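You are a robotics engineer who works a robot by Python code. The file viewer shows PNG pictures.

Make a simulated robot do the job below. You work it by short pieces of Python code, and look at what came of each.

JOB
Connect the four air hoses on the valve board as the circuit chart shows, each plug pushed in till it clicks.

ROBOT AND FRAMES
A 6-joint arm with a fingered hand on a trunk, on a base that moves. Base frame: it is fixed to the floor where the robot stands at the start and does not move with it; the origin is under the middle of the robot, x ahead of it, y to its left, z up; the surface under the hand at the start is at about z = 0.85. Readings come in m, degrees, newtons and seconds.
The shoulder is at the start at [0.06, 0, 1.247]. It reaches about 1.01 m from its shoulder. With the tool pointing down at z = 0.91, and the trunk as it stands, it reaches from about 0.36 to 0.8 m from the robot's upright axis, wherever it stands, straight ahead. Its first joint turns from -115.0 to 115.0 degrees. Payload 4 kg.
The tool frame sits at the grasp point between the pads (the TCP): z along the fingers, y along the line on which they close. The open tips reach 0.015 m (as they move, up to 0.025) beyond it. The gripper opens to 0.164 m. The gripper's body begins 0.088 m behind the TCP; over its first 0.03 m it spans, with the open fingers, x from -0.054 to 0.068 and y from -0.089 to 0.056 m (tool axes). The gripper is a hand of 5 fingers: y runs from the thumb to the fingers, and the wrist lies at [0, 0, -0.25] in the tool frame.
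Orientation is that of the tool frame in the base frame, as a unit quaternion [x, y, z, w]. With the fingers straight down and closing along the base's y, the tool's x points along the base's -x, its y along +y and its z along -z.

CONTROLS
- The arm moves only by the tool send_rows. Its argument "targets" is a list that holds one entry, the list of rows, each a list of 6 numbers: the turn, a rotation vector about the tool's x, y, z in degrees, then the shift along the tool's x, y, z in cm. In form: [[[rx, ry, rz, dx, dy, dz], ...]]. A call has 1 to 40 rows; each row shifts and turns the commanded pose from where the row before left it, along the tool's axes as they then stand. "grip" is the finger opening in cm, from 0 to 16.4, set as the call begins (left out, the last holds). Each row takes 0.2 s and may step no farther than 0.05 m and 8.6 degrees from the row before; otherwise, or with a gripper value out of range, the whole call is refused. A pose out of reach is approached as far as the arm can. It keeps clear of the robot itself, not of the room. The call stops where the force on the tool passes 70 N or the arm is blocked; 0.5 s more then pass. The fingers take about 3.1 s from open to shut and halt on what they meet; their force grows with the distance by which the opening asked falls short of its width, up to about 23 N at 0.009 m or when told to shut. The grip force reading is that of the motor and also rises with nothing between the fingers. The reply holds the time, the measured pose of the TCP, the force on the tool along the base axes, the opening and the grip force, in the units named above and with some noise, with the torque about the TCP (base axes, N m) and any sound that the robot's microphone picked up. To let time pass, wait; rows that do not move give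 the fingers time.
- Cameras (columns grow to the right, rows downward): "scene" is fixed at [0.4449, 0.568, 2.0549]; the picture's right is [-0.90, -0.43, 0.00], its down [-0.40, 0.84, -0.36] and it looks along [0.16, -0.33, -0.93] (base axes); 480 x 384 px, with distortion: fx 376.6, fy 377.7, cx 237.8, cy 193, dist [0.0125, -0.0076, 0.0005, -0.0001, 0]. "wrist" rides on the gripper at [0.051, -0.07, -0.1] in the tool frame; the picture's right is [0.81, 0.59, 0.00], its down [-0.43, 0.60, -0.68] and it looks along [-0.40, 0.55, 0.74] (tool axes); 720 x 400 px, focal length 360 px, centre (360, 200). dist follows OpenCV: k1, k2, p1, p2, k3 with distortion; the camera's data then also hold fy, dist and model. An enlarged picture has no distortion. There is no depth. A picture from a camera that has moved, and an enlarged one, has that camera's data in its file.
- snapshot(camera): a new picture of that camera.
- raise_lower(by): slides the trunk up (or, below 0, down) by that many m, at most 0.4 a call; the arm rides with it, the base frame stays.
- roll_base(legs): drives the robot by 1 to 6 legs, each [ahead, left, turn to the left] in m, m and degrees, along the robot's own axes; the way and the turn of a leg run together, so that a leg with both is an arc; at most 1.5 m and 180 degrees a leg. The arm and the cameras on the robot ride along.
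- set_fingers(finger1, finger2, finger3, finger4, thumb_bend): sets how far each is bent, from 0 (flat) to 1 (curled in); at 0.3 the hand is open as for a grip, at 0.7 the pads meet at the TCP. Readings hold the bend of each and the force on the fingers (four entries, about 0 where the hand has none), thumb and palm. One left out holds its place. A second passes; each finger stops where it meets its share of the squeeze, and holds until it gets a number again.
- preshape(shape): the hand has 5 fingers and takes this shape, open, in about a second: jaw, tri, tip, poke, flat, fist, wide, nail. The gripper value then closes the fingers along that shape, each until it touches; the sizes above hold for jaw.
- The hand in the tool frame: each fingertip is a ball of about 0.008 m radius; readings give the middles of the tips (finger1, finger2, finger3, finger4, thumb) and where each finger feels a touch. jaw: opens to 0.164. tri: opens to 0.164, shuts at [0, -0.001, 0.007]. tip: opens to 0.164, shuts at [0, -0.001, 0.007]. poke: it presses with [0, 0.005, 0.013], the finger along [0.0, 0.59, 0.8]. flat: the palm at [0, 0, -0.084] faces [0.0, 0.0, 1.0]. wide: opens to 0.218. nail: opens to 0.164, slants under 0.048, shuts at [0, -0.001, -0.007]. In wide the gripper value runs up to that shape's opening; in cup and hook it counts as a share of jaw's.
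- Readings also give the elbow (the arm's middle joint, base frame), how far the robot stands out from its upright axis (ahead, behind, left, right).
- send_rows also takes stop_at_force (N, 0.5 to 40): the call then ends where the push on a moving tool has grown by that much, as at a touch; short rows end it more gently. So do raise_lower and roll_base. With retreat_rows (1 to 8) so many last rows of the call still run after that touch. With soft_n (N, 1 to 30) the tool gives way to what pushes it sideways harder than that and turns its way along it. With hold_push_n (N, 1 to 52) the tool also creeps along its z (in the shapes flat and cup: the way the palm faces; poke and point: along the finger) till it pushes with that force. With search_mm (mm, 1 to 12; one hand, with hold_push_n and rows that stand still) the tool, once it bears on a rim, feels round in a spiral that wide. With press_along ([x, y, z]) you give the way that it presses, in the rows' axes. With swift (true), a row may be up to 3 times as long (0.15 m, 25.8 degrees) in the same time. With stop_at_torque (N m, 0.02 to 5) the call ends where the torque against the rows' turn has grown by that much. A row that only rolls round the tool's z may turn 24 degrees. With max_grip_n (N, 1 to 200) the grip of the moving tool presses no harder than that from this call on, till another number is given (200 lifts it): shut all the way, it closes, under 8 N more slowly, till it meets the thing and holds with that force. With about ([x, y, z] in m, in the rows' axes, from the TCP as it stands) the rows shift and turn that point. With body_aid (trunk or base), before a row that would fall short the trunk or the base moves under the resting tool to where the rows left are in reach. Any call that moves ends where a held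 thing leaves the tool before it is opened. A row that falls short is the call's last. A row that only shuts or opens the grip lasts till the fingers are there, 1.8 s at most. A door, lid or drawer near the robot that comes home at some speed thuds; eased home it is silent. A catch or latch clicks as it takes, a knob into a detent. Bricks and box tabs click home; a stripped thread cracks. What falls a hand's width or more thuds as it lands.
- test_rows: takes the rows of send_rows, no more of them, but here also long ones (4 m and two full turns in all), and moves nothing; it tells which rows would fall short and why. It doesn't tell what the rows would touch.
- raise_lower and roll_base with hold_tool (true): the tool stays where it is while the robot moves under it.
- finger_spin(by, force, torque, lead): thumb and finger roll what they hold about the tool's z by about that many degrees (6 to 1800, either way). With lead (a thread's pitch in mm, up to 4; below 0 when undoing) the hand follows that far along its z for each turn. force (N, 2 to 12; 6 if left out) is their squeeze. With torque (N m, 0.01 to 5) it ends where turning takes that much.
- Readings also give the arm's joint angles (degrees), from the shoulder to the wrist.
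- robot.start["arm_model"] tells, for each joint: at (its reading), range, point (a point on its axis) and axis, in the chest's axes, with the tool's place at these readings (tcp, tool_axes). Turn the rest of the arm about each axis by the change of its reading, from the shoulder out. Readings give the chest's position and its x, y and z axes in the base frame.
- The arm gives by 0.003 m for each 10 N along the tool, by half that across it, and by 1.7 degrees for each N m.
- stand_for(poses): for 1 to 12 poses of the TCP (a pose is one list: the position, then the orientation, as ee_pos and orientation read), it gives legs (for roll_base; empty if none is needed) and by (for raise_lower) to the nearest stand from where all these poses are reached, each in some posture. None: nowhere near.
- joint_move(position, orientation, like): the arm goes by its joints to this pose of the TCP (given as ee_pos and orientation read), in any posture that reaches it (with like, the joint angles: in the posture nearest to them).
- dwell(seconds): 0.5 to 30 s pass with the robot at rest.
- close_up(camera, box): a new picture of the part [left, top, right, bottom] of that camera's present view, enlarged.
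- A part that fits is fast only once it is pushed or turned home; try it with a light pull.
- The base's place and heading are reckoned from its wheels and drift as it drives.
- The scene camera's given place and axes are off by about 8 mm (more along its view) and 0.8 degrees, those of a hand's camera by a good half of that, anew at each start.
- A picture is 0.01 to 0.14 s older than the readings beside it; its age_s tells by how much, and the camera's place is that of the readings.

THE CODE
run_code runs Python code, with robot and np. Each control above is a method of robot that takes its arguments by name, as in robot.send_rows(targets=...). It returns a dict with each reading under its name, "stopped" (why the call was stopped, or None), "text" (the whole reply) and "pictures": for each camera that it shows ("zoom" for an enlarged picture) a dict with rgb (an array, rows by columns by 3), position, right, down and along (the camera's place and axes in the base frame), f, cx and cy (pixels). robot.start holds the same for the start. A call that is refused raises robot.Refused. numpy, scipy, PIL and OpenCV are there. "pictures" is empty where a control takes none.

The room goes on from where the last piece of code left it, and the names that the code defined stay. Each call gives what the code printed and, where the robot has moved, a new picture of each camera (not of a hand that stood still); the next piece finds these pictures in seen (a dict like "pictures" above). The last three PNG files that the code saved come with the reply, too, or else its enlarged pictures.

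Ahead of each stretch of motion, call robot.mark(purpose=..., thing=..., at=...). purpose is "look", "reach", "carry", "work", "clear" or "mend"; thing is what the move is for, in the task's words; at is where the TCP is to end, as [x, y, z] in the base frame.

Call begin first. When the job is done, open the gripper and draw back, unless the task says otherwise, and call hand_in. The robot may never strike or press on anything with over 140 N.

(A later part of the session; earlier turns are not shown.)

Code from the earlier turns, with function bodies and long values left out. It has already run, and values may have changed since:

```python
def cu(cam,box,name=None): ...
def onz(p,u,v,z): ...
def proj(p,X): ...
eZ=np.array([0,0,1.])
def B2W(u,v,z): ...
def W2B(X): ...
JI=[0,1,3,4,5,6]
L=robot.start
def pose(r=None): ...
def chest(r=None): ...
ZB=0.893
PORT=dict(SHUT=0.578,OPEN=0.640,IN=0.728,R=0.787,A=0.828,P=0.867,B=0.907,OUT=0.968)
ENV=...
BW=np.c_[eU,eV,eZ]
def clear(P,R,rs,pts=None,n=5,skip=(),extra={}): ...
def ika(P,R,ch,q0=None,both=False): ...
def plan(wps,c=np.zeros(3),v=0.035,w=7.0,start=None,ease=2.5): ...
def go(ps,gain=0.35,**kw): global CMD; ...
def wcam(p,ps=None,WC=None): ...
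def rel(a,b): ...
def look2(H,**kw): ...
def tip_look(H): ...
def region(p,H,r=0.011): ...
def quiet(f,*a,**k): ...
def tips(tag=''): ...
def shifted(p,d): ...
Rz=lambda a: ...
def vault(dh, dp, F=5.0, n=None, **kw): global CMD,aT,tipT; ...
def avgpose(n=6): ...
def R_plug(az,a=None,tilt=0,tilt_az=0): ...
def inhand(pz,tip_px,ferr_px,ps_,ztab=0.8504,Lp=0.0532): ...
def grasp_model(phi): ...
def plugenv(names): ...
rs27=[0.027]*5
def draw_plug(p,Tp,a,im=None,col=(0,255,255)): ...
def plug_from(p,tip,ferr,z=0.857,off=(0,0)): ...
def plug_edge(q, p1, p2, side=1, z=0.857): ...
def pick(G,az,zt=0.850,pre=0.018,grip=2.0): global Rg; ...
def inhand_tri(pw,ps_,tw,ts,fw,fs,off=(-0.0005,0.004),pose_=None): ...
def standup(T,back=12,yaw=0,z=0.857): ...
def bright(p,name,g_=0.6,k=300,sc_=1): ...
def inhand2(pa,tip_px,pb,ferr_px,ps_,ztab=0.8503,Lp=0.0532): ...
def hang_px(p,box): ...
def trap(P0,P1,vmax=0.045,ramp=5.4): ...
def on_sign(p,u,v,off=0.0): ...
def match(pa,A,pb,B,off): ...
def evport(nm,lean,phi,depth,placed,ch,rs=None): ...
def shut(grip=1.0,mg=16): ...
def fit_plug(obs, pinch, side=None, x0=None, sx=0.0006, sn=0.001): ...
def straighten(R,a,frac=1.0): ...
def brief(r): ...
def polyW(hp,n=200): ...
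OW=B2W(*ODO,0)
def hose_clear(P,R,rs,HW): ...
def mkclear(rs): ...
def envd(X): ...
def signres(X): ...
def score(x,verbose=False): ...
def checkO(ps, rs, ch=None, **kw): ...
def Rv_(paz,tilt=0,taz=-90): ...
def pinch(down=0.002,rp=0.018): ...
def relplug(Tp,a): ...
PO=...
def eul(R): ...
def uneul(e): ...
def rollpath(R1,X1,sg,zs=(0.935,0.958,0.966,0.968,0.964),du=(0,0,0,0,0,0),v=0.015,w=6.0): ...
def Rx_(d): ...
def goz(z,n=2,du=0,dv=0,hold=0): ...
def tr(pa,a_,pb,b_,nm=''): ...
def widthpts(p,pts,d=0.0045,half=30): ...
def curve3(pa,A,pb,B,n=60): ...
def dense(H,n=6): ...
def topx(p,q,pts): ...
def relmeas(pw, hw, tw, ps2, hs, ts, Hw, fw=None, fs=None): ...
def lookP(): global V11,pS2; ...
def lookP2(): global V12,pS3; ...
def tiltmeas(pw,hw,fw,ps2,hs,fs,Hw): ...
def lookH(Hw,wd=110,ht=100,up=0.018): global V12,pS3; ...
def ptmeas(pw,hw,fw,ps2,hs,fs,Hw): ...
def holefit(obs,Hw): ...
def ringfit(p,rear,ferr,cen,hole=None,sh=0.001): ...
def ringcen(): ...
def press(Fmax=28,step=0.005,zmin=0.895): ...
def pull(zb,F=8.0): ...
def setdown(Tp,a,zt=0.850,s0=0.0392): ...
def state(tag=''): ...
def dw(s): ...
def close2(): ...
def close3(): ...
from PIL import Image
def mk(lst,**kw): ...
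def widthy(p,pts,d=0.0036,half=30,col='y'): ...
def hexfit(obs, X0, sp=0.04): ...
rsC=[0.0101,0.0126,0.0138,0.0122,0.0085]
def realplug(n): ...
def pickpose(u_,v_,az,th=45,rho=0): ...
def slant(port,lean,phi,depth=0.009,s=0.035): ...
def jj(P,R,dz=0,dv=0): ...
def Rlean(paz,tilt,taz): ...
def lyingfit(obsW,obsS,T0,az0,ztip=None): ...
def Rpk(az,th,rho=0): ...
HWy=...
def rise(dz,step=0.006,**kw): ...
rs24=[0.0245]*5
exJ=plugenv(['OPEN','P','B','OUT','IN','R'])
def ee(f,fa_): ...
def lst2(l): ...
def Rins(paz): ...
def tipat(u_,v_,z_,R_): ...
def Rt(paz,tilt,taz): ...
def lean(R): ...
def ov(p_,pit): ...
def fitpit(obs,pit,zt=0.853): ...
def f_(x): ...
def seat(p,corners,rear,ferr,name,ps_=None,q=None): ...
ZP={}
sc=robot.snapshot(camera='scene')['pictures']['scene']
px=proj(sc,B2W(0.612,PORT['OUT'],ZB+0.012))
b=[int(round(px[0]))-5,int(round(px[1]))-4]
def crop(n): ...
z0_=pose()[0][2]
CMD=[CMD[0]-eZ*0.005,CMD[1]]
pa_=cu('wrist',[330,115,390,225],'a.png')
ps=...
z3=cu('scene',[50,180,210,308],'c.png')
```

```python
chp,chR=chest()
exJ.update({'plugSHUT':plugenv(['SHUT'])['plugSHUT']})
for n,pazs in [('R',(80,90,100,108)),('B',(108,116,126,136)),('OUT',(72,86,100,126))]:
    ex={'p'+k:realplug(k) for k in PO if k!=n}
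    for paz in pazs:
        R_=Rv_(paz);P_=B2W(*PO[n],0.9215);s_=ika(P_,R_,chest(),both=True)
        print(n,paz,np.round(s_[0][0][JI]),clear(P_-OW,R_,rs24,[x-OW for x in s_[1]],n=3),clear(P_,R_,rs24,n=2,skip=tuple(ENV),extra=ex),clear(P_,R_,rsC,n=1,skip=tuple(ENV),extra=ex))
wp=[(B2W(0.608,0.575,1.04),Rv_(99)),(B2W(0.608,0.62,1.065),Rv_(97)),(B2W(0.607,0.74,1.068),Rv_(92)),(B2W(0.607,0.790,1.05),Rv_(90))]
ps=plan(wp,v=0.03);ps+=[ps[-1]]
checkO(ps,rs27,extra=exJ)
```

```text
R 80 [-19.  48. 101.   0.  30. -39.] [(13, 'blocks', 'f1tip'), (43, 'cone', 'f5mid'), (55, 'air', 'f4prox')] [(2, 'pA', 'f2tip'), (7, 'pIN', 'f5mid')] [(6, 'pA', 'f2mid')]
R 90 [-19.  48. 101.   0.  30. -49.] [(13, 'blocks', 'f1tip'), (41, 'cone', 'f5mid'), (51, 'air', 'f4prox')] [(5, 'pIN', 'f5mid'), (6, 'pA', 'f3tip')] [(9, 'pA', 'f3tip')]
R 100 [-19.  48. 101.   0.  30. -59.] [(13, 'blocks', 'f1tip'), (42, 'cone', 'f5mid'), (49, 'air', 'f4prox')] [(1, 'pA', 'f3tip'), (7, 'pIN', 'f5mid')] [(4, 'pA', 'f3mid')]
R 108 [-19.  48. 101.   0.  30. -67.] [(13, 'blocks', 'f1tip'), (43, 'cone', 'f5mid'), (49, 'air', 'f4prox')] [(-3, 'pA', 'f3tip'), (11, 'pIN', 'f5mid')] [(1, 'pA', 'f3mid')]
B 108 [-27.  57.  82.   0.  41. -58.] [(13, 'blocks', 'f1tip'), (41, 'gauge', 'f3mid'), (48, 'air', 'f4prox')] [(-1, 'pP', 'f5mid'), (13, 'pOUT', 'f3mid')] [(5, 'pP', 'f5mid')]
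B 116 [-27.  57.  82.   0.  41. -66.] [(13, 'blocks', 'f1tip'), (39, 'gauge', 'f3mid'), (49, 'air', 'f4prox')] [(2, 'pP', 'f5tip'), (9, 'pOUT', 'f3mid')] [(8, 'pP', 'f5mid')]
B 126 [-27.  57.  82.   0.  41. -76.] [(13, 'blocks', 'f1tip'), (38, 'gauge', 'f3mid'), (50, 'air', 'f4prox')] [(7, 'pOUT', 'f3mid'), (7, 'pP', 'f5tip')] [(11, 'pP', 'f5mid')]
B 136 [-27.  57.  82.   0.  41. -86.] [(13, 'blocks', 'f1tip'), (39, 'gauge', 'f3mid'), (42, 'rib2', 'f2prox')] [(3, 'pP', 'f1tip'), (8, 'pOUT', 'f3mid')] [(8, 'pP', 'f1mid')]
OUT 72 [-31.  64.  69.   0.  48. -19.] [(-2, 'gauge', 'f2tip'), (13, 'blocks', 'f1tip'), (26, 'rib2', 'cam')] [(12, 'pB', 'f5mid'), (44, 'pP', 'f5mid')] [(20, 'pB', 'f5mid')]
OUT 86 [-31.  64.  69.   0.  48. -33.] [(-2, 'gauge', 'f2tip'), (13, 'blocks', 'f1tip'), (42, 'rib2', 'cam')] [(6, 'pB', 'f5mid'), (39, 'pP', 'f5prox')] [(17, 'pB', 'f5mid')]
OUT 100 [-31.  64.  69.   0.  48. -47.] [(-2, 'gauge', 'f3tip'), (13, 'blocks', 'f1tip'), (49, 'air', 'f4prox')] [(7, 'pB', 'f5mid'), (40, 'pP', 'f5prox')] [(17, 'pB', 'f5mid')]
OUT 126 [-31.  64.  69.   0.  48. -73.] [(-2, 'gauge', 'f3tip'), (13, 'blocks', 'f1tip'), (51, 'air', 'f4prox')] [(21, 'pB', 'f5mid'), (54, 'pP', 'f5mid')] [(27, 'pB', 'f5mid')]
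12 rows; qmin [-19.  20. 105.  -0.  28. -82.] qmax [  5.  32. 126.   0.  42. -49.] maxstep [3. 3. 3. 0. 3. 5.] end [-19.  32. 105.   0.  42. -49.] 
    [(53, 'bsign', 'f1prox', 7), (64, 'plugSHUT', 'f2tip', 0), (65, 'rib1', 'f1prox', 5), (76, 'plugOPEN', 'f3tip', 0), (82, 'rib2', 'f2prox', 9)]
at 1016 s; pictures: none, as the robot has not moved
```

```python
robot.mark(purpose='mend',thing='press green plug in R flush',at=B2W(0.607,0.794,0.921).tolist())
r=go(ps);state()
wR=seen['wrist'] if False else r['pictures']['wrist']
Image.fromarray(wR['rgb']).resize((1440,800),Image.LANCZOS).save('a.png')
px=proj(sc,B2W(0.612,PORT['SHUT'],ZB+0.012));b=[int(round(px[0]))-5,int(round(px[1]))-4];ZP['SHUT']=cu('scene',[b[0],b[1],b[0]+10,b[1]+8])
Image.fromarray(crop('SHUT')).save('b.png')
Image.fromarray(z3['rgb']).resize((1440,1152),Image.LANCZOS).save('c.png')
```

```text
t 1019.0 stopped None B [0.6082 0.7905 1.049 ] F [-0.4, 0.0, 0.7] T [0.01, -0.03, -0.01] q [-18.6, 32.3, 0.0, 105.3, -0.2, 42.3, -49.0]
  bend [0.61, 0.61, 0.61, 0.61, 0.61] ff [0.0, 0.0, 0.0, 0.0, 0.1, 0.0] gap 0.0358 gf 0.1 {}
  meas-cmd mm [ 1.2  0.5 -1. ] deg [-0.22 -0.04 -0.23]
 t 1019.0 r [26.4 26.4 25.4 26.4 26.4] az [ 35. -36.] sep 30.0 [0.0, 0.0, 0.0, 0.0, 0.1] gf 0.1 z 1.049 Fz 0.7
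Traceback (most recent call last):
  File "code493", line 4, in <module>
    wR=seen['wrist'] if False else r['pictures']['wrist']
                                   ~~~~~~~~~~~~~^^^^^^^^^
KeyError: 'wrist'
at 1019 s; pictures: scene, wrist
```

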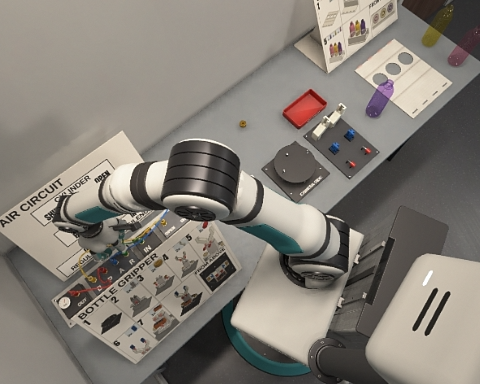

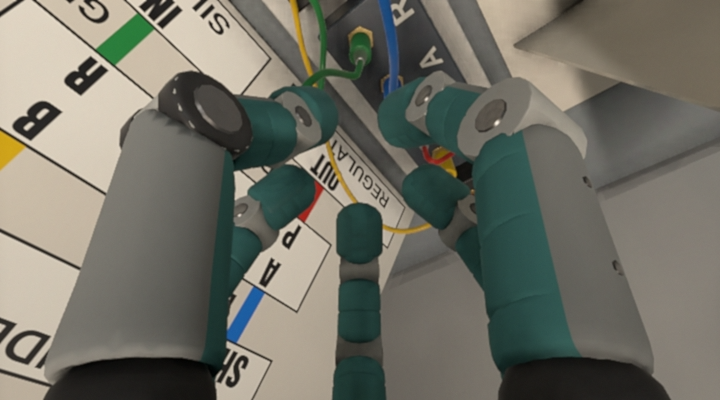

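```python
wR=wcam(cu('wrist',[230,0,500,150],'a.png'),pose())
px=proj(sc,B2W(0.612,PORT['SHUT'],ZB+0.012));b=[int(round(px[0]))-5,int(round(px[1]))-4];ZP['SHUT']=cu('scene',[b[0],b[1],b[0]+10,b[1]+8])
Image.fromarray(crop('SHUT')).save('b.png')
Image.fromarray(z3['rgb']).resize((1440,1152),Image.LANCZOS).save('c.png')
```

```text
at 1019 s; pictures: a.png, b.png, c.png
```

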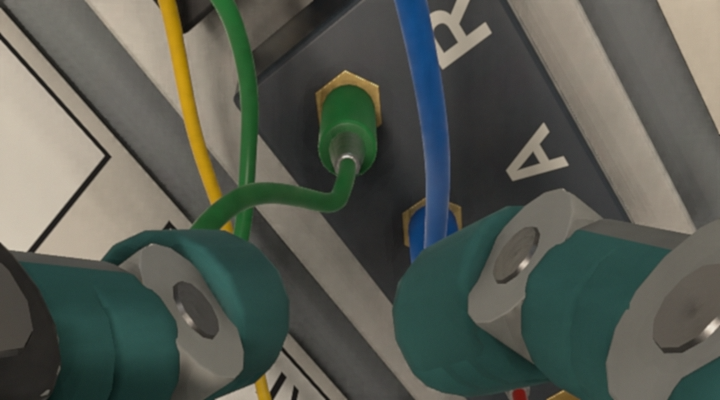

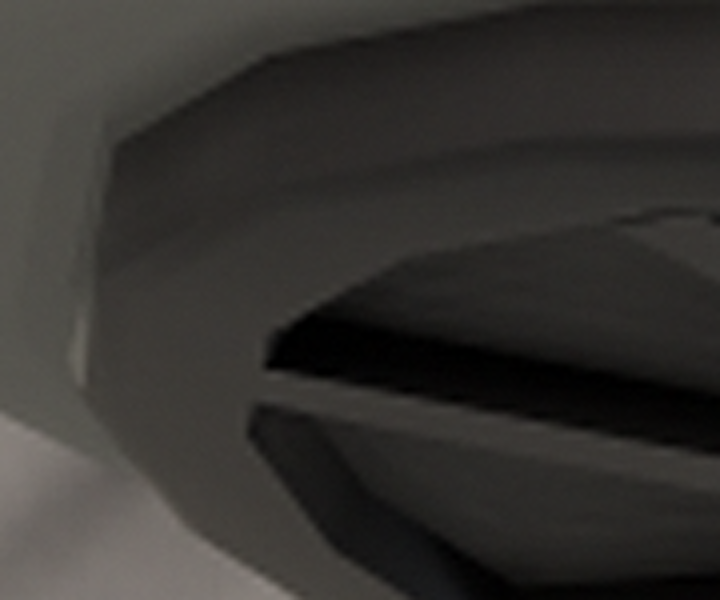

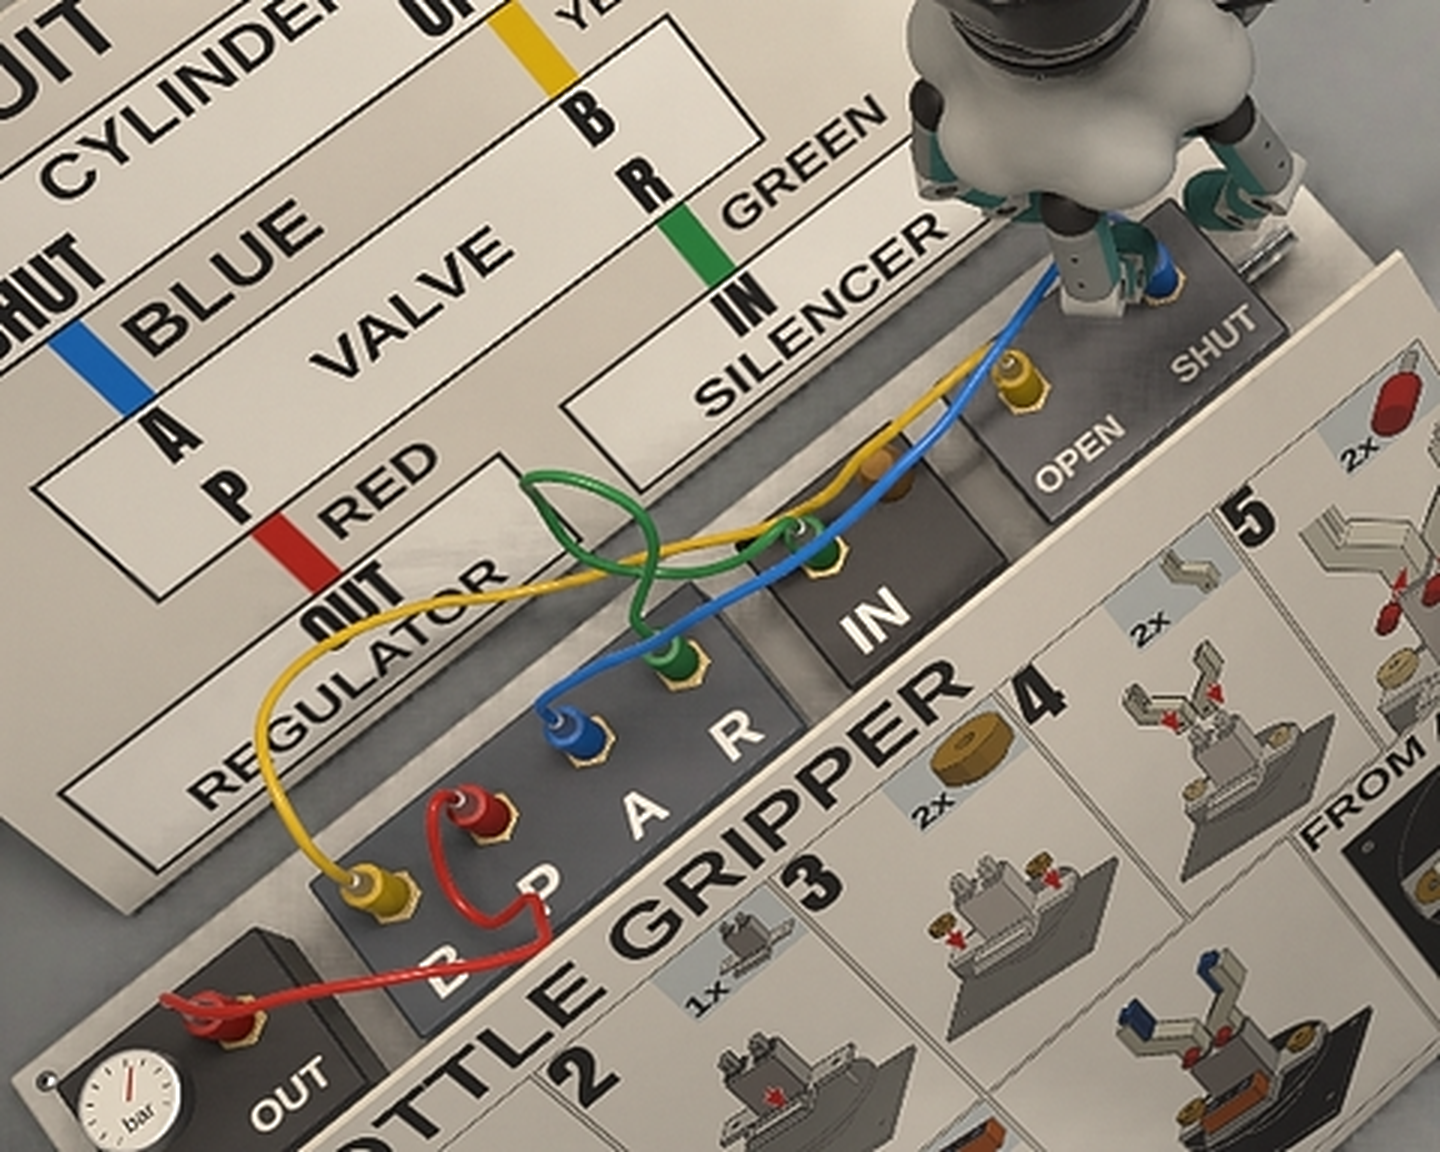

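```python
zS=dict(z3);zS['position']=np.array(z3['position'])+OW
s3=lambda l:[((x+0.5)/3-0.5,(y+0.5)/3-0.5) for x,y in l]
print('check R hex',W2B(onz(wR,348,107,ZB)),W2B(onz(zS,*s3([(686,666)])[0],ZB)))
gS=s3([(660,650),(643,630),(637,610),(645,585),(654,555),(650,525),(630,500),(590,483),(550,474),(525,480)])
print('green up');G1=curve3(wR,[(347,165),(340,195),(320,203),(280,194),(245,196),(215,213),(197,230)],zS,gS)
gS2=s3([(525,480),(545,515),(570,548),(610,566),(660,575),(710,570),(750,548),(785,522)])
print('green down');G2=curve3(wR,[(240,235),(247,170),(248,100),(240,40),(222,2)],zS,gS2)
bS=s3([(560,725),(543,708),(550,693),(590,668),(650,645),(710,608),(770,570),(830,528),(890,478),(940,428),(990,355),(1055,270)])
print('blue');B1=curve3(wR,[(436,235),(438,190),(433,130),(424,70),(411,2)],zS,bS)
yS=s3([(350,880),(300,835),(268,770),(265,715),(300,660),(370,620),(460,602),(560,585),(660,553),(760,528),(830,490),(900,425),(985,350)])
print('yellow');Y1=curve3(wR,[(168,2),(183,90),(200,160),(222,220),(263,390)],zS,yS)
```

```text
check R hex [0.6094 0.7913 0.893 ] [0.6062 0.7938 0.893 ]
green up
(347, 165) [217. 213.] [0.6126 0.7954 0.918 ] 0.0
(340, 195) [213. 205.] [0.6119 0.7919 0.943 ] 0.0
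(320, 203) [214. 196.] [0.6104 0.7834 0.9651] 0.0
(280, 194) [217. 187.] [0.6139 0.7755 0.9707] 0.0
(245, 196) [217. 180.] [0.6191 0.7715 0.972 ] 0.0
(215, 213) [215. 173.] [0.6232 0.7686 0.9794] 0.0
(197, 230) [212. 169.] [0.6272 0.7685 0.9818] 0.0
green down
(240, 235) [200. 187.] [0.6431 0.7919 0.9242] 0.0
(247, 170) [215. 190.] [0.6352 0.7837 0.9116] 0.0
(248, 100) [231. 190.] [0.6239 0.7707 0.9122] 0.0
(240, 40) [244. 185.] [0.6125 0.7568 0.9299] 0.0
(222, 2) [252. 181.] [0.6099 0.7486 0.9337] 0.0
blue
(436, 235) [208. 218.] [0.5941 0.7999 0.9714] 0.0
(438, 190) [219. 213.] [0.587  0.7883 0.9818] 0.0
(433, 130) [231. 205.] [0.5801 0.7743 0.9953] 0.0
(424, 70) [241. 199.] [0.5753 0.7633 1.0046] 0.0
(411, 2) [250. 193.] [0.5712 0.7532 1.0123] 0.1
yellow
(168, 2) [252. 176.] [0.633  0.7469 0.8828] 0.0
(183, 90) [231. 181.] [0.6508 0.7679 0.8631] 0.1
(200, 160) [212. 187.] [0.6635 0.7877 0.854 ] 0.0
(222, 220) [194. 192.] [0.669  0.8049 0.859 ] 0.0
(263, 390) [ 93. 229.] [0.7713 0.9338 0.7113] 0.0
at 1019 s; pictures: none, as the robot has not moved
```

```python
ps=plan([(B2W(0.607,0.7935,1.02),Rv_(84)),(B2W(0.607,0.794,0.975),Rv_(83))],v=0.008,ease=1.5);ps+=[ps[-1]]
r=go(ps,stop_at_force=3);state()
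z2=cu('wrist',[250,40,500,280],'a.png')
```

```text
t 1022.5 stopped None B [0.607  0.7945 0.9775] F [-0.7, 0.3, -0.5] T [0.0, 0.03, 0.01] q [-18.8, 40.9, 0.0, 104.1, 0.4, 34.8, -42.5]
  bend [0.61, 0.61, 0.61, 0.61, 0.61] ff [0.1, 0.0, 0.0, 0.0, 0.1, 0.1] gap 0.0358 gf 0.0 {}
  meas-cmd mm [0.  0.5 2.5] deg [ 0.21  0.14 -0.04]
 t 1022.5 r [26.4 26.4 25.4 26.4 26.4] az [ 35. -36.] sep 30.0 [0.1, 0.0, 0.0, 0.0, 0.1] gf 0.0 z 0.9775 Fz -0.5
at 1023 s; pictures: scene, wrist, a.png
```

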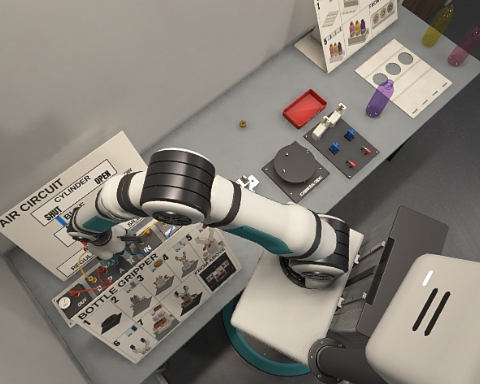

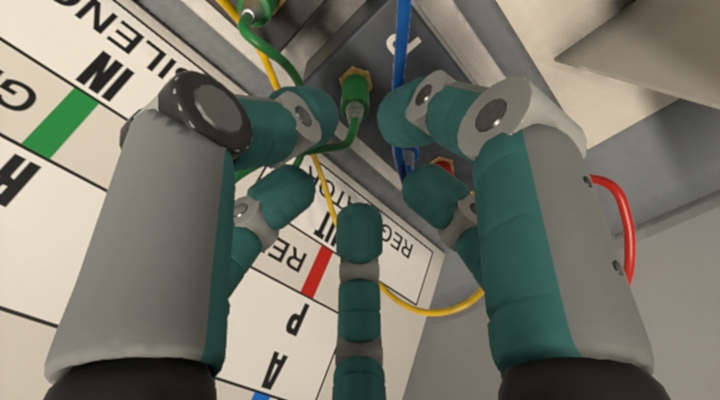

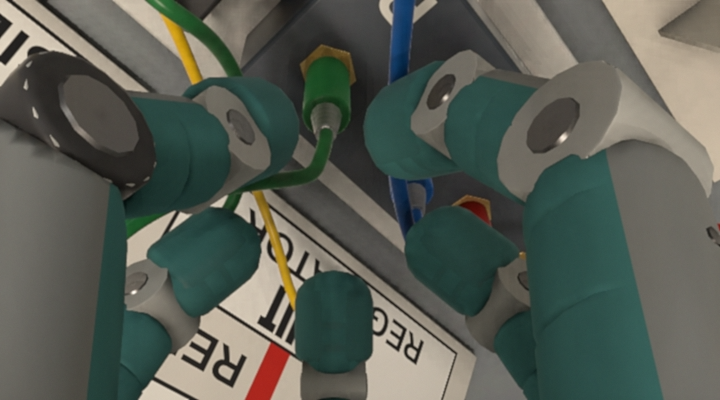

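```python
Pm,Rm=pose();q=wcam(z2,(Pm,Rm));print(W2B(onz(q,327,127,ZB+0.038)),W2B(onz(q,328,70,ZB)))
ps=plan([(CMD[0]+B2W(0.001,0,-0.034),CMD[1])],v=0.005,ease=1.5);ps+=[ps[-1]]
r=go(ps,grip=2.8,stop_at_force=3,gain=0);state()
z2=cu('wrist',[270,70,470,260],'a.png')
```

```text
[0.6077 0.7916 0.931 ] [0.6082 0.7924 0.893 ]
t 1024.8 stopped None B [0.6091 0.7925 0.9418] F [-0.3, 0.6, 1.1] T [0.03, -0.02, 0.0] q [-18.5, 45.3, 0.0, 102.9, 0.5, 31.5, -42.9]
  bend [0.63, 0.63, 0.63, 0.63, 0.63] ff [0.0, 0.0, 0.1, 0.0, 0.1, 0.1] gap 0.0275 gf 0.0 {}
  meas-cmd mm [ 1.  -1.7 -0.1] deg [ 0.28 -0.12 -0.02]
 t 1024.8 r [22.7 22.8 22.2 21.4 21.9] az [ 35. -34.] sep 25.5 [0.0, 0.0, 0.1, 0.0, 0.1] gf 0.0 z 0.9418 Fz 1.1
at 1025 s; pictures: scene, wrist, a.png
```

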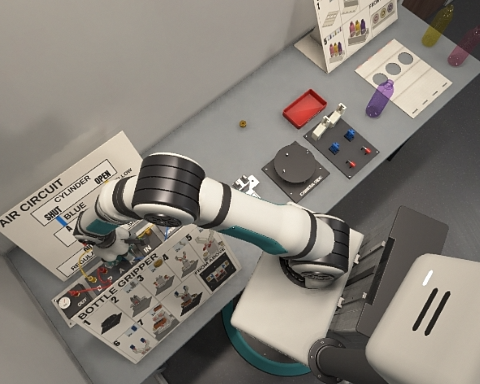

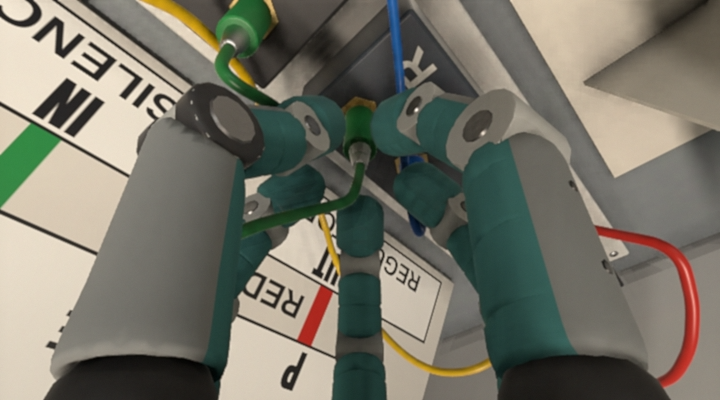

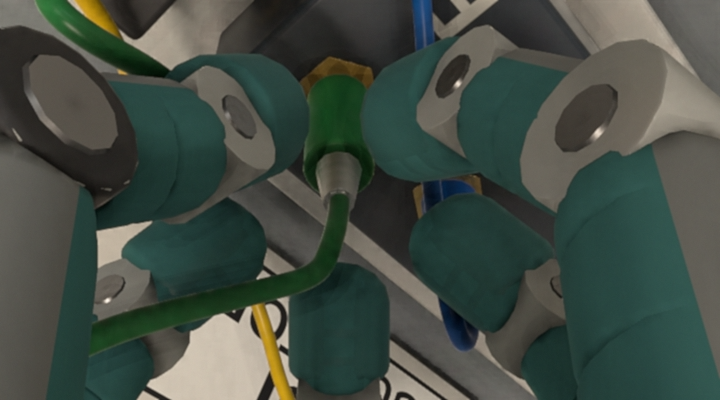

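```python
Pm,Rm=pose();q=wcam(z2,(Pm,Rm));fe=onz(q,339,199,ZB+0.0385+0.002);hx=onz(q,338,86,ZB+0.002);print(W2B(fe),W2B(hx),W2B(Pm))
dd=((fe+hx)/2-Pm)@BW;print(np.round(dd*1000,1))
ps=plan([(CMD[0]+B2W(np.clip(dd[0],-0.002,0.002),np.clip(dd[1],-0.002,0.002),0.9225-Pm[2]),CMD[1])],v=0.004,ease=1.5);ps+=[ps[-1]]
r=go(ps,grip=2.4,stop_at_force=3.5,gain=0);state()
z2=cu('wrist',[305,110,415,230],'a.png')
```

```text
[0.6074 0.7902 0.9335] [0.6066 0.7892 0.895 ] [0.6091 0.7925 0.9418]
[ -2.   -2.8 -27.5]
t 1026.7 stopped None B [0.6071 0.7929 0.9243] F [-0.9, 0.9, 2.2] T [-0.04, 0.02, -0.02] q [-18.6, 47.5, 0.0, 102.3, 0.3, 30.0, -42.6]
  bend [0.65, 0.63, 0.64, 0.65, 0.64] ff [0.0, 0.0, 0.1, 0.0, 0.1, 0.0] gap 0.0237 gf 0.1 {}
  meas-cmd mm [1.  0.7 1.7] deg [ 0.04 -0.04 -0.02]
 t 1026.7 r [19.  21.5 19.6 19.  19.9] az [ 34. -35.] sep 23.5 [0.0, 0.0, 0.1, 0.0, 0.1] gf 0.1 z 0.9243 Fz 2.2
at 1027 s; pictures: scene, wrist, a.png
```

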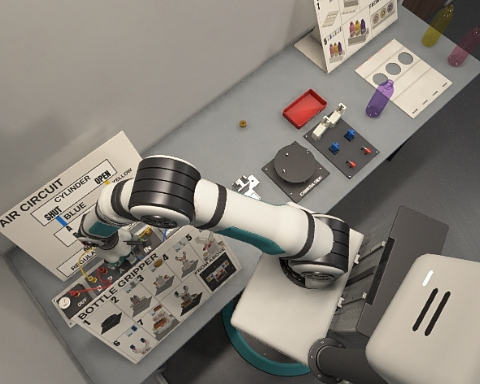

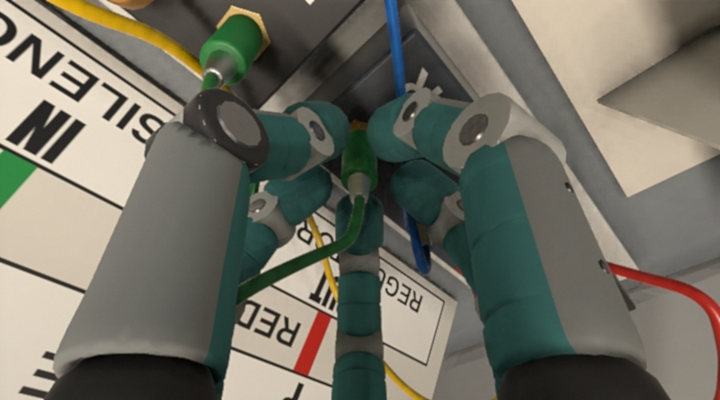

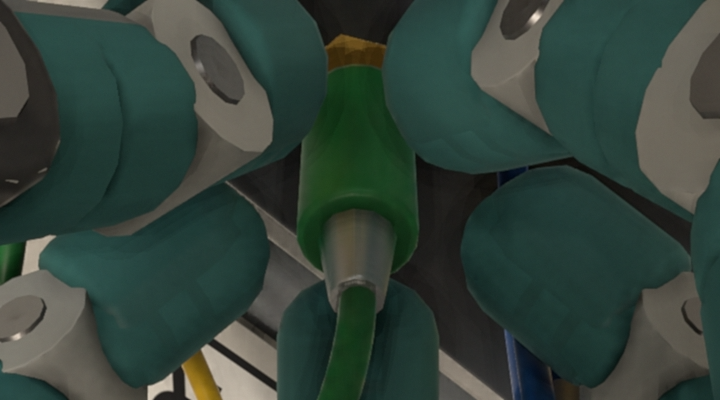

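```python
r=quiet(go,[tuple(CMD)]*8,gain=0,grip=0,max_grip_n=200);state();print(np.round(np.array(L['ft_force'])@BW,1));ringcen()
z0_=pose()[0][2]
if min(L['finger forces'][:5])>8:
    h=press(Fmax=20,step=0.0065);print(h);state();print('went',round((z0_-pose()[0][2])*1000,1))
z2=cu('wrist',[305,110,415,230],'z2.png')
```

```text
t 1028.5 r [12.3 12.2 12.3 12.2 10.6] az [ 40. -33.] sep 14.5 [12.4, 16.4, 15.8, 16.7, 16.5] gf 16.3 z 0.9238 Fz 0.8
[ 0.7 -1.3  0.8]
ring centre [-0.6  1.2  7. ]
  t 1029.5 z 0.9209 cmd 0.9161 F [0.5, -0.5, 9.1] heard None None
     F [ 0.7 -0.3  9.1] ff [19.6, 23.0, 23.0, 24.0, 23.5]
  t 1030.4 z 0.9202 cmd 0.9108 F [0.3, -0.1, 20.7] heard None None
     F [ 0.3  0.  20.7] ff [20.9, 24.9, 24.4, 25.2, 24.9]
[]
 t 1030.4 r [ 9.9 12.7 12.3 12.2 10. ] az [ 40. -37.] sep 15.7 [20.9, 24.9, 24.4, 25.2, 24.9] gf 22.9 z 0.9202 Fz 20.7
went 3.6
at 1030 s; pictures: scene, wrist, z2.png
```

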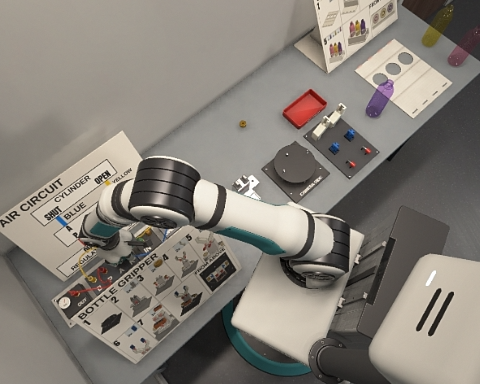

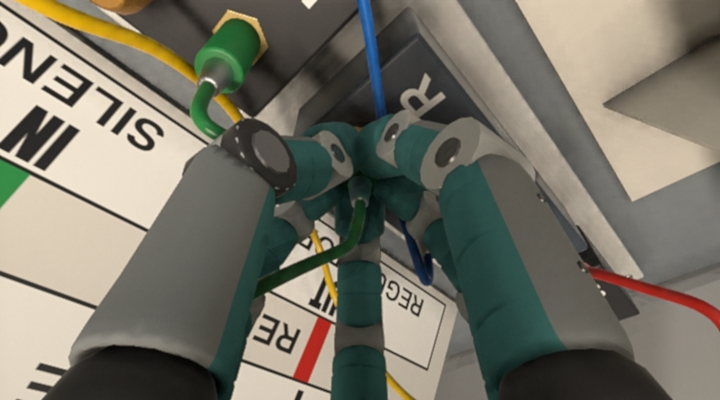

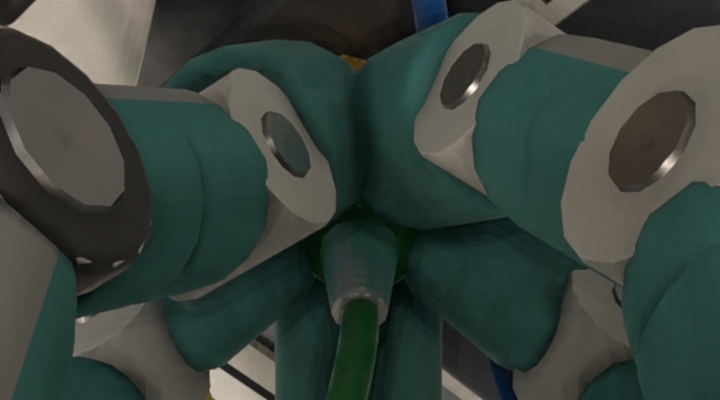

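```python
robot.mark(purpose='clear',thing='let go of green plug in R',at=B2W(0.607,0.794,1.04).tolist())
r=goz(CMD[0][2]+0.0075,n=3,hold=0)
r=go([tuple(CMD)]*6,gain=0,grip=2.4);state()
pa_=cu('wrist',[330,115,390,225],'a.png');PRa=pose()
r=rise(0.02);state()
```

```text
t 1031.2 z 0.9207 cmd 0.9183 F [3.0, 0.7, 2.7] heard None None
t 1033.4 stopped None B [0.6063 0.7898 0.9191] F [0.4, 1.3, 0.7] T [-0.04, 0.02, -0.01] q [-18.6, 48.0, 0.0, 102.4, 0.1, 29.6, -42.4]
  bend [0.65, 0.66, 0.65, 0.65, 0.64] ff [0.1, 0.0, 0.0, 0.0, 0.0, 0.1] gap 0.0225 gf 0.1 {}
  meas-cmd mm [ 0.3 -1.8  0.8] deg [-0.19 -0.07  0.09]
 t 1033.4 r [18.9 18.5 19.9 19.3 17.4] az [ 38. -35.] sep 22.7 [0.1, 0.0, 0.0, 0.0, 0.0] gf 0.1 z 0.9191 Fz 0.7
t 1034.7 stopped None B [0.6051 0.7917 0.9393] F [-0.1, 0.7, -0.8] T [-0.02, 0.0, -0.01] q [-18.8, 45.4, 0.0, 103.3, 0.2, 31.2, -42.3]
  bend [0.64, 0.64, 0.64, 0.64, 0.65] ff [0.1, 0.0, 0.0, 0.1, 0.1, 0.0] gap 0.0232 gf 0.3 {}
  meas-cmd mm [-1.   0.1  1. ] deg [-0.07 -0.05  0.09]
 t 1034.7 r [19.9 19.4 20.6 20.2 20.2] az [ 37. -37.] sep 24.0 [0.1, 0.0, 0.0, 0.1, 0.1] gf 0.3 z 0.9393 Fz -0.8
at 1035 s; pictures: scene, wrist, a.png
```

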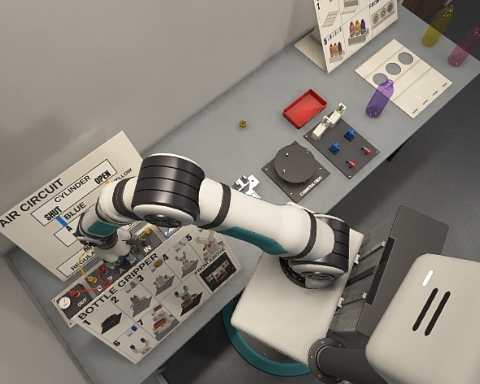

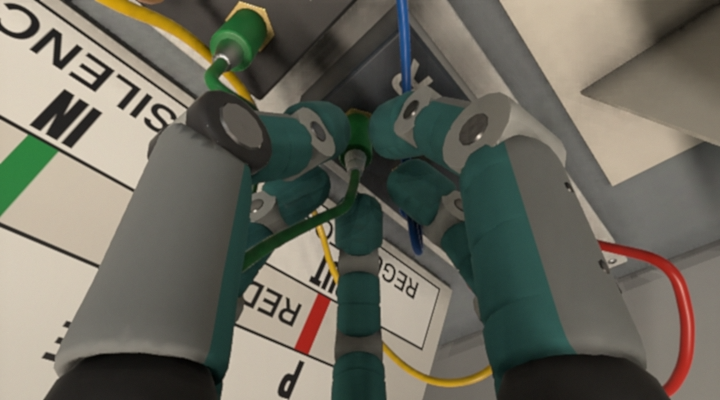

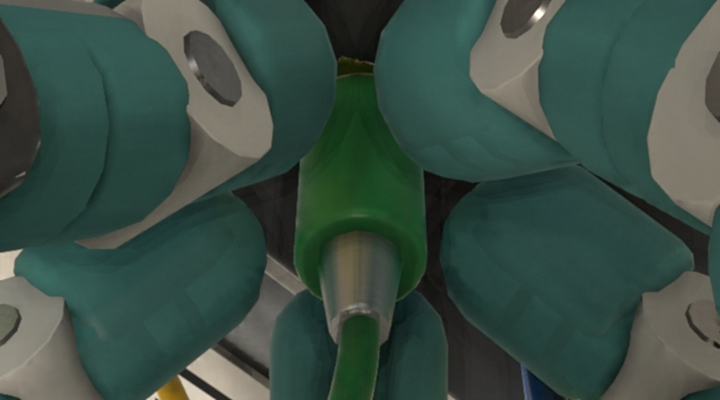

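```python
ps=[(CMD[0]+eZ*z_+B2W(0.002*min(1,z_/0.02),0,0),CMD[1]) for z_ in [0.002,0.005]+list(np.arange(0.009,0.0995,0.005))]
r=go(ps,grip=3.6,stop_at_force=3.5,gain=0);state()
z3=cu('scene',[50,200,190,312],'c.png')
```

```text
t 1039.3 stopped None B [0.6085 0.7916 1.0381] F [0.3, -0.1, -0.1] T [-0.03, 0.01, 0.0] q [-18.6, 33.7, 0.0, 105.1, 0.1, 41.1, -42.5]
  bend [0.61, 0.61, 0.61, 0.61, 0.62] ff [0.0, 0.1, 0.0, 0.0, 0.2, 0.0] gap 0.0358 gf 0.1 {}
  meas-cmd mm [ 0.9 -0.   0.5] deg [-0.03 -0.15  0.06]
 t 1039.3 r [25.3 25.7 25.7 25.8 26.4] az [ 37. -34.] sep 30.0 [0.0, 0.1, 0.0, 0.0, 0.2] gf 0.1 z 1.0381 Fz -0.1
at 1039 s; pictures: scene, wrist, c.png
```

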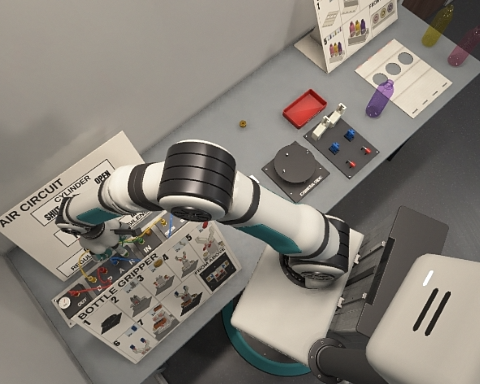

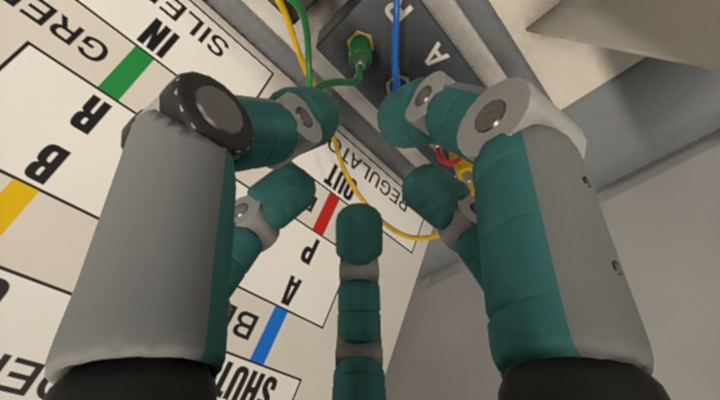

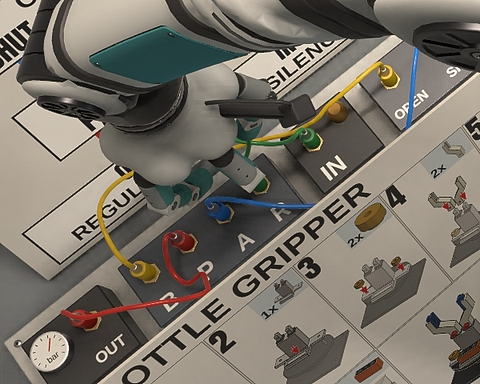

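```python
print([W2B(x).tolist() for x in HWy[-1:-32:-4]])
robot.mark(purpose='mend',thing='press yellow plug in B flush',at=B2W(0.6075,0.913,0.92).tolist())
wp=[(B2W(0.608,0.83,1.046),Rv_(98)),(B2W(0.6075,0.895,1.040),Rv_(120)),(B2W(0.6072,0.912,1.015),Rv_(126))]
ps=plan(wp,v=0.02,w=6);ps+=[ps[-1]]
checkO(ps,rs27,extra=exJ);print([hose_clear(p_,r_,rs27,HWy)[0] for p_,r_ in ps])
r=go(ps);state()
z2=cu('wrist',[230,0,530,260],'a.png')
```

```text
[[0.6076, 0.9140000000000001, 0.935], [0.6134597402597404, 0.9137506493506494, 0.949961038961039], [0.6216883116883117, 0.9127116883116884, 0.9604805194805195], [0.6335324675324675, 0.9104675324675326, 0.9642207792207792], [0.6478441558441559, 0.9050649350649352, 0.9625324675324675], [0.6615194805194806, 0.8964935064935066, 0.957077922077922], [0.6696233766233766, 0.8777922077922079, 0.9414935064935065], [0.6682727272727272, 0.8547272727272727, 0.9237272727272727]]
11 rows; qmin [-27.  34.  85.   0.  41. -77.] qmax [-19.  47. 105.   0.  49. -42.] maxstep [1. 2. 3. 0. 1. 5.] end [-27.  47.  85.   0.  48. -77.] 
    [(53, 'bsign', 'cam', 0), (56, 'rib2', 'f2prox', 9), (68, 'plugP', 'f1tip', 9), (69, 'plugB', 'f2tip', 9), (73, 'plugOUT', 'f3tip', 9)]
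[np.float64(93.6), np.float64(97.9), np.float64(88.8), np.float64(79.3), np.float64(70.7), np.float64(65.0), np.float64(60.4), np.float64(50.1), np.float64(38.6), np.float64(33.8), np.float64(33.8)]
t 1041.8 stopped None B [0.6081 0.9103 1.0138] F [0.3, -0.3, 0.4] T [0.02, 0.05, -0.01] q [-27.2, 46.5, 0.0, 86.0, -0.2, 47.2, -76.5]
  bend [0.61, 0.61, 0.61, 0.61, 0.62] ff [0.0, 0.0, 0.0, 0.0, 0.0, 0.0] gap 0.0358 gf 0.2 {}
  meas-cmd mm [ 0.9 -1.7 -1.2] deg [-0.09 -0.31  0.06]
 t 1041.8 r [25.3 25.7 25.7 25.8 26.4] az [ 37. -34.] sep 30.0 [0.0, 0.0, 0.0, 0.0, 0.0] gf 0.2 z 1.0138 Fz 0.4
at 1042 s; pictures: scene, wrist, a.png
```

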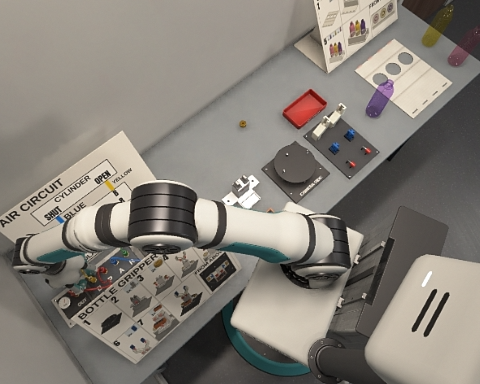

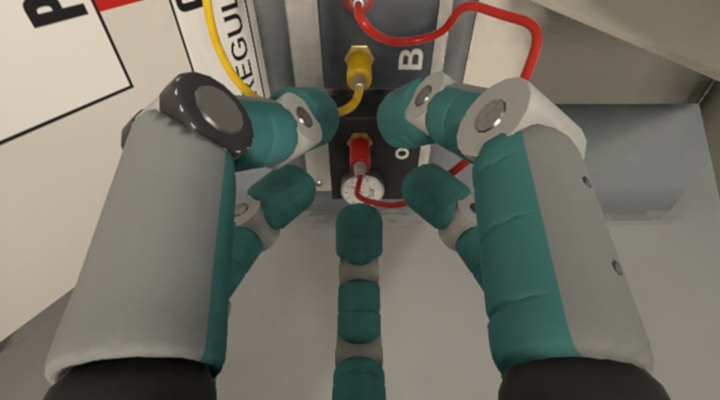

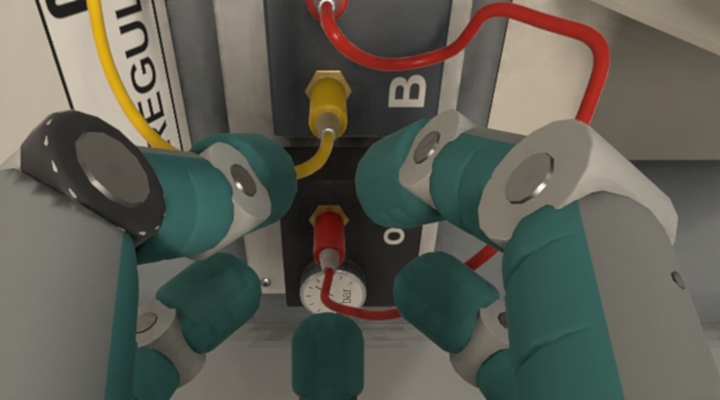

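```python
ps=plan([(B2W(0.6062,0.9135,0.985),Rv_(129)),(B2W(0.606,0.9138,0.955),Rv_(129))],v=0.006,ease=0)
r=go(ps,stop_at_force=3,gain=0)
if not r['stopped']:
    ps=plan([(CMD[0]-eZ*0.012,CMD[1])],v=0.004,ease=0);ps+=[ps[-1]]
    r=go(ps,grip=2.8,stop_at_force=3,gain=0)
state()
z2=cu('wrist',[270,70,470,260],'a.png')
```

```text
t 1044.7 stopped None B [0.6067 0.9128 0.9544] F [-0.2, -0.4, 0.7] T [-0.01, 0.02, 0.01] q [-27.3, 53.1, 0.0, 84.0, 0.1, 43.0, -79.6]
  bend [0.61, 0.61, 0.61, 0.61, 0.62] ff [0.0, 0.0, 0.0, 0.0, 0.1, 0.0] gap 0.0358 gf 0.1 {}
  meas-cmd mm [ 0.7 -1.  -0.6] deg [-0.22  0.14 -0.06]
t 1046.1 stopped None B [0.6056 0.9141 0.9431] F [0.2, 0.4, -0.6] T [0.01, 0.01, 0.03] q [-27.4, 54.5, 0.0, 83.4, 0.1, 42.2, -79.5]
  bend [0.64, 0.63, 0.63, 0.63, 0.63] ff [0.0, 0.0, 0.0, 0.0, 0.0, 0.0] gap 0.0265 gf 0.0 {}
  meas-cmd mm [-0.4  0.3  0.1] deg [-0.31  0.08 -0.06]
 t 1046.1 r [20.9 20.7 21.8 20.8 21.4] az [ 37. -35.] sep 24.9 [0.0, 0.0, 0.0, 0.0, 0.0] gf 0.0 z 0.9431 Fz -0.6
at 1046 s; pictures: scene, wrist, a.png
```

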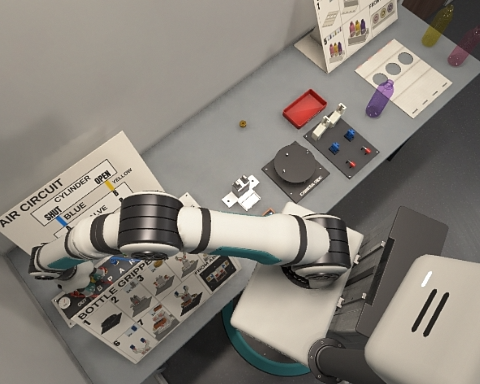

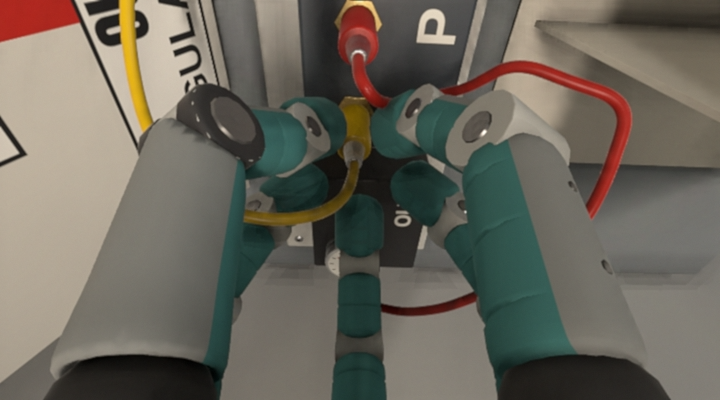

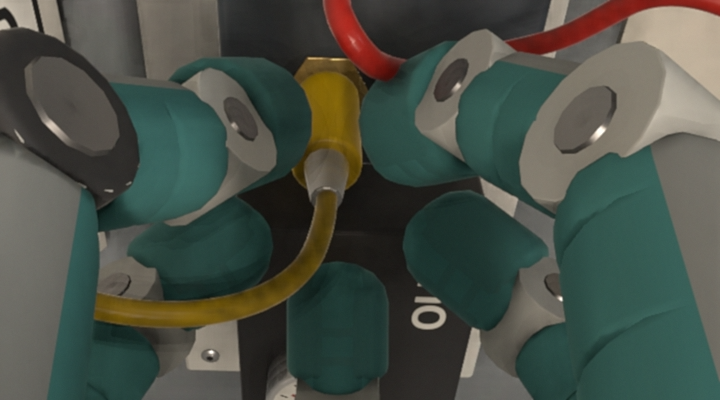

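```python
Pm,Rm=pose();q=wcam(z2,(Pm,Rm));fe=onz(q,326,197,ZB+0.0382+0.001);print(W2B(fe),W2B(Pm))
dd=(fe-Pm)@BW;print(np.round(dd*1000,1))
ps=plan([(CMD[0]+B2W(np.clip(dd[0],-0.002,0.002),np.clip(dd[1],-0.002,0.002),0.9225-Pm[2]),CMD[1])],v=0.004,ease=1.5);ps+=[ps[-1]]
r=go(ps,grip=2.4,stop_at_force=3.5,gain=0);state()
z2=cu('wrist',[305,110,415,230],'a.png')
```

```text
[0.6085 0.9129 0.9322] [0.6056 0.9141 0.9431]
[  2.8  -1.3 -10.9]
t 1048.2 stopped None B [0.6083 0.9131 0.9215] F [-0.1, 0.3, 1.1] T [0.01, -0.01, -0.01] q [-27.2, 57.0, 0.0, 82.3, 0.1, 40.9, -79.7]
  bend [0.64, 0.64, 0.64, 0.64, 0.64] ff [0.0, 0.1, 0.0, 0.1, 0.0, 0.0] gap 0.0242 gf 0.1 {}
  meas-cmd mm [ 0.3  0.5 -0.9] deg [-0.27  0.24 -0.17]
 t 1048.2 r [20.3 19.7 19.2 19.  20.4] az [ 37. -38.] sep 23.5 [0.0, 0.1, 0.0, 0.1, 0.0] gf 0.1 z 0.9215 Fz 1.1
at 1048 s; pictures: scene, wrist, a.png
```

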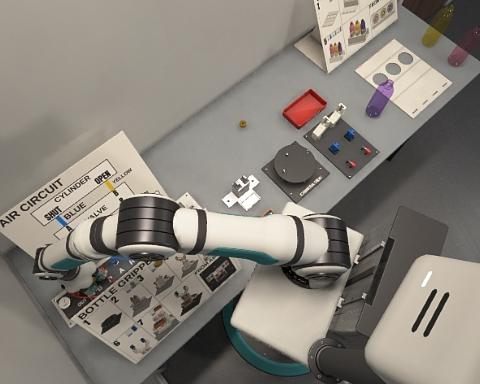

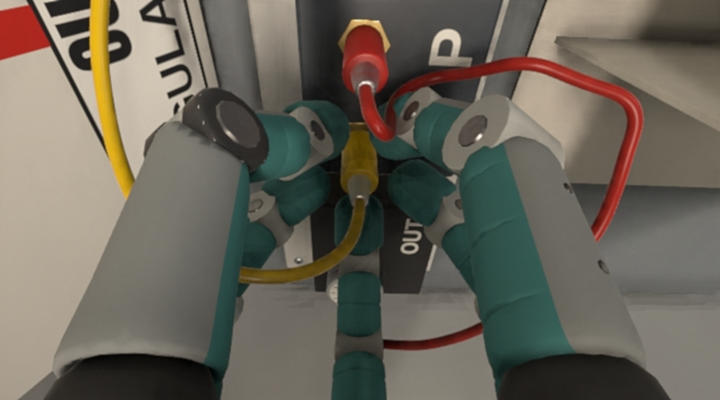

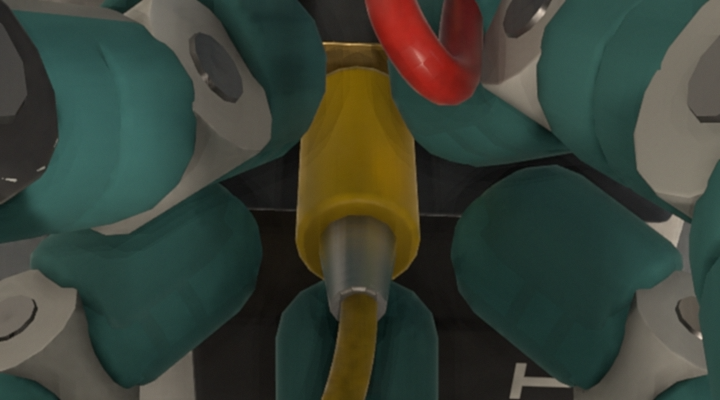

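```python
r=quiet(go,[tuple(CMD)]*8,gain=0,grip=0,max_grip_n=200);state();print(np.round(np.array(L['ft_force'])@BW,1));ringcen()
z0_=pose()[0][2]
if min(L['finger forces'][:5])>8:
    h=press(Fmax=20,step=0.0065);print(h);state();print('went',round((z0_-pose()[0][2])*1000,1))
z2=cu('wrist',[305,110,415,230],'z2.png')
```

```text
t 1050.8 r [11.1 12.1 12.5 12.  11.1] az [ 35. -32.] sep 13.7 [22.0, 21.7, 23.0, 21.7, 22.5] gf 23.0 z 0.921 Fz 0.6
[-0.2 -0.4  0.6]
ring centre [-0.7  0.4  6.8]
  t 1051.7 z 0.9208 cmd 0.9159 F [-0.8, 0.1, 9.7] heard None None
     F [-0.8 -0.2  9.7] ff [23.2, 22.7, 23.8, 22.3, 22.9]
  t 1052.5 z 0.9186 cmd 0.9108 F [-4.7, -1.5, 16.5] heard None None
     F [-3.8 -3.2 16.5] ff [24.9, 23.5, 23.7, 22.3, 23.8]
  t 1053.4 z 0.9184 cmd 0.9084 F [0.2, -1.8, 19.0] heard None None
     F [ 0.9 -1.6 19. ] ff [24.1, 22.6, 25.3, 24.4, 24.3]
  t 1054.1 z 0.9168 cmd 0.9069 F [-0.4, -0.5, 21.3] heard None None
     F [-0.2 -0.6 21.3] ff [24.1, 23.2, 25.9, 24.2, 24.0]
[]
 t 1054.1 r [10.  11.3 12.5 12.  11.1] az [ 38. -32.] sep 13.7 [24.1, 23.2, 25.9, 24.2, 24.0] gf 23.0 z 0.9168 Fz 21.3
went 4.2
at 1054 s; pictures: scene, wrist, z2.png
```

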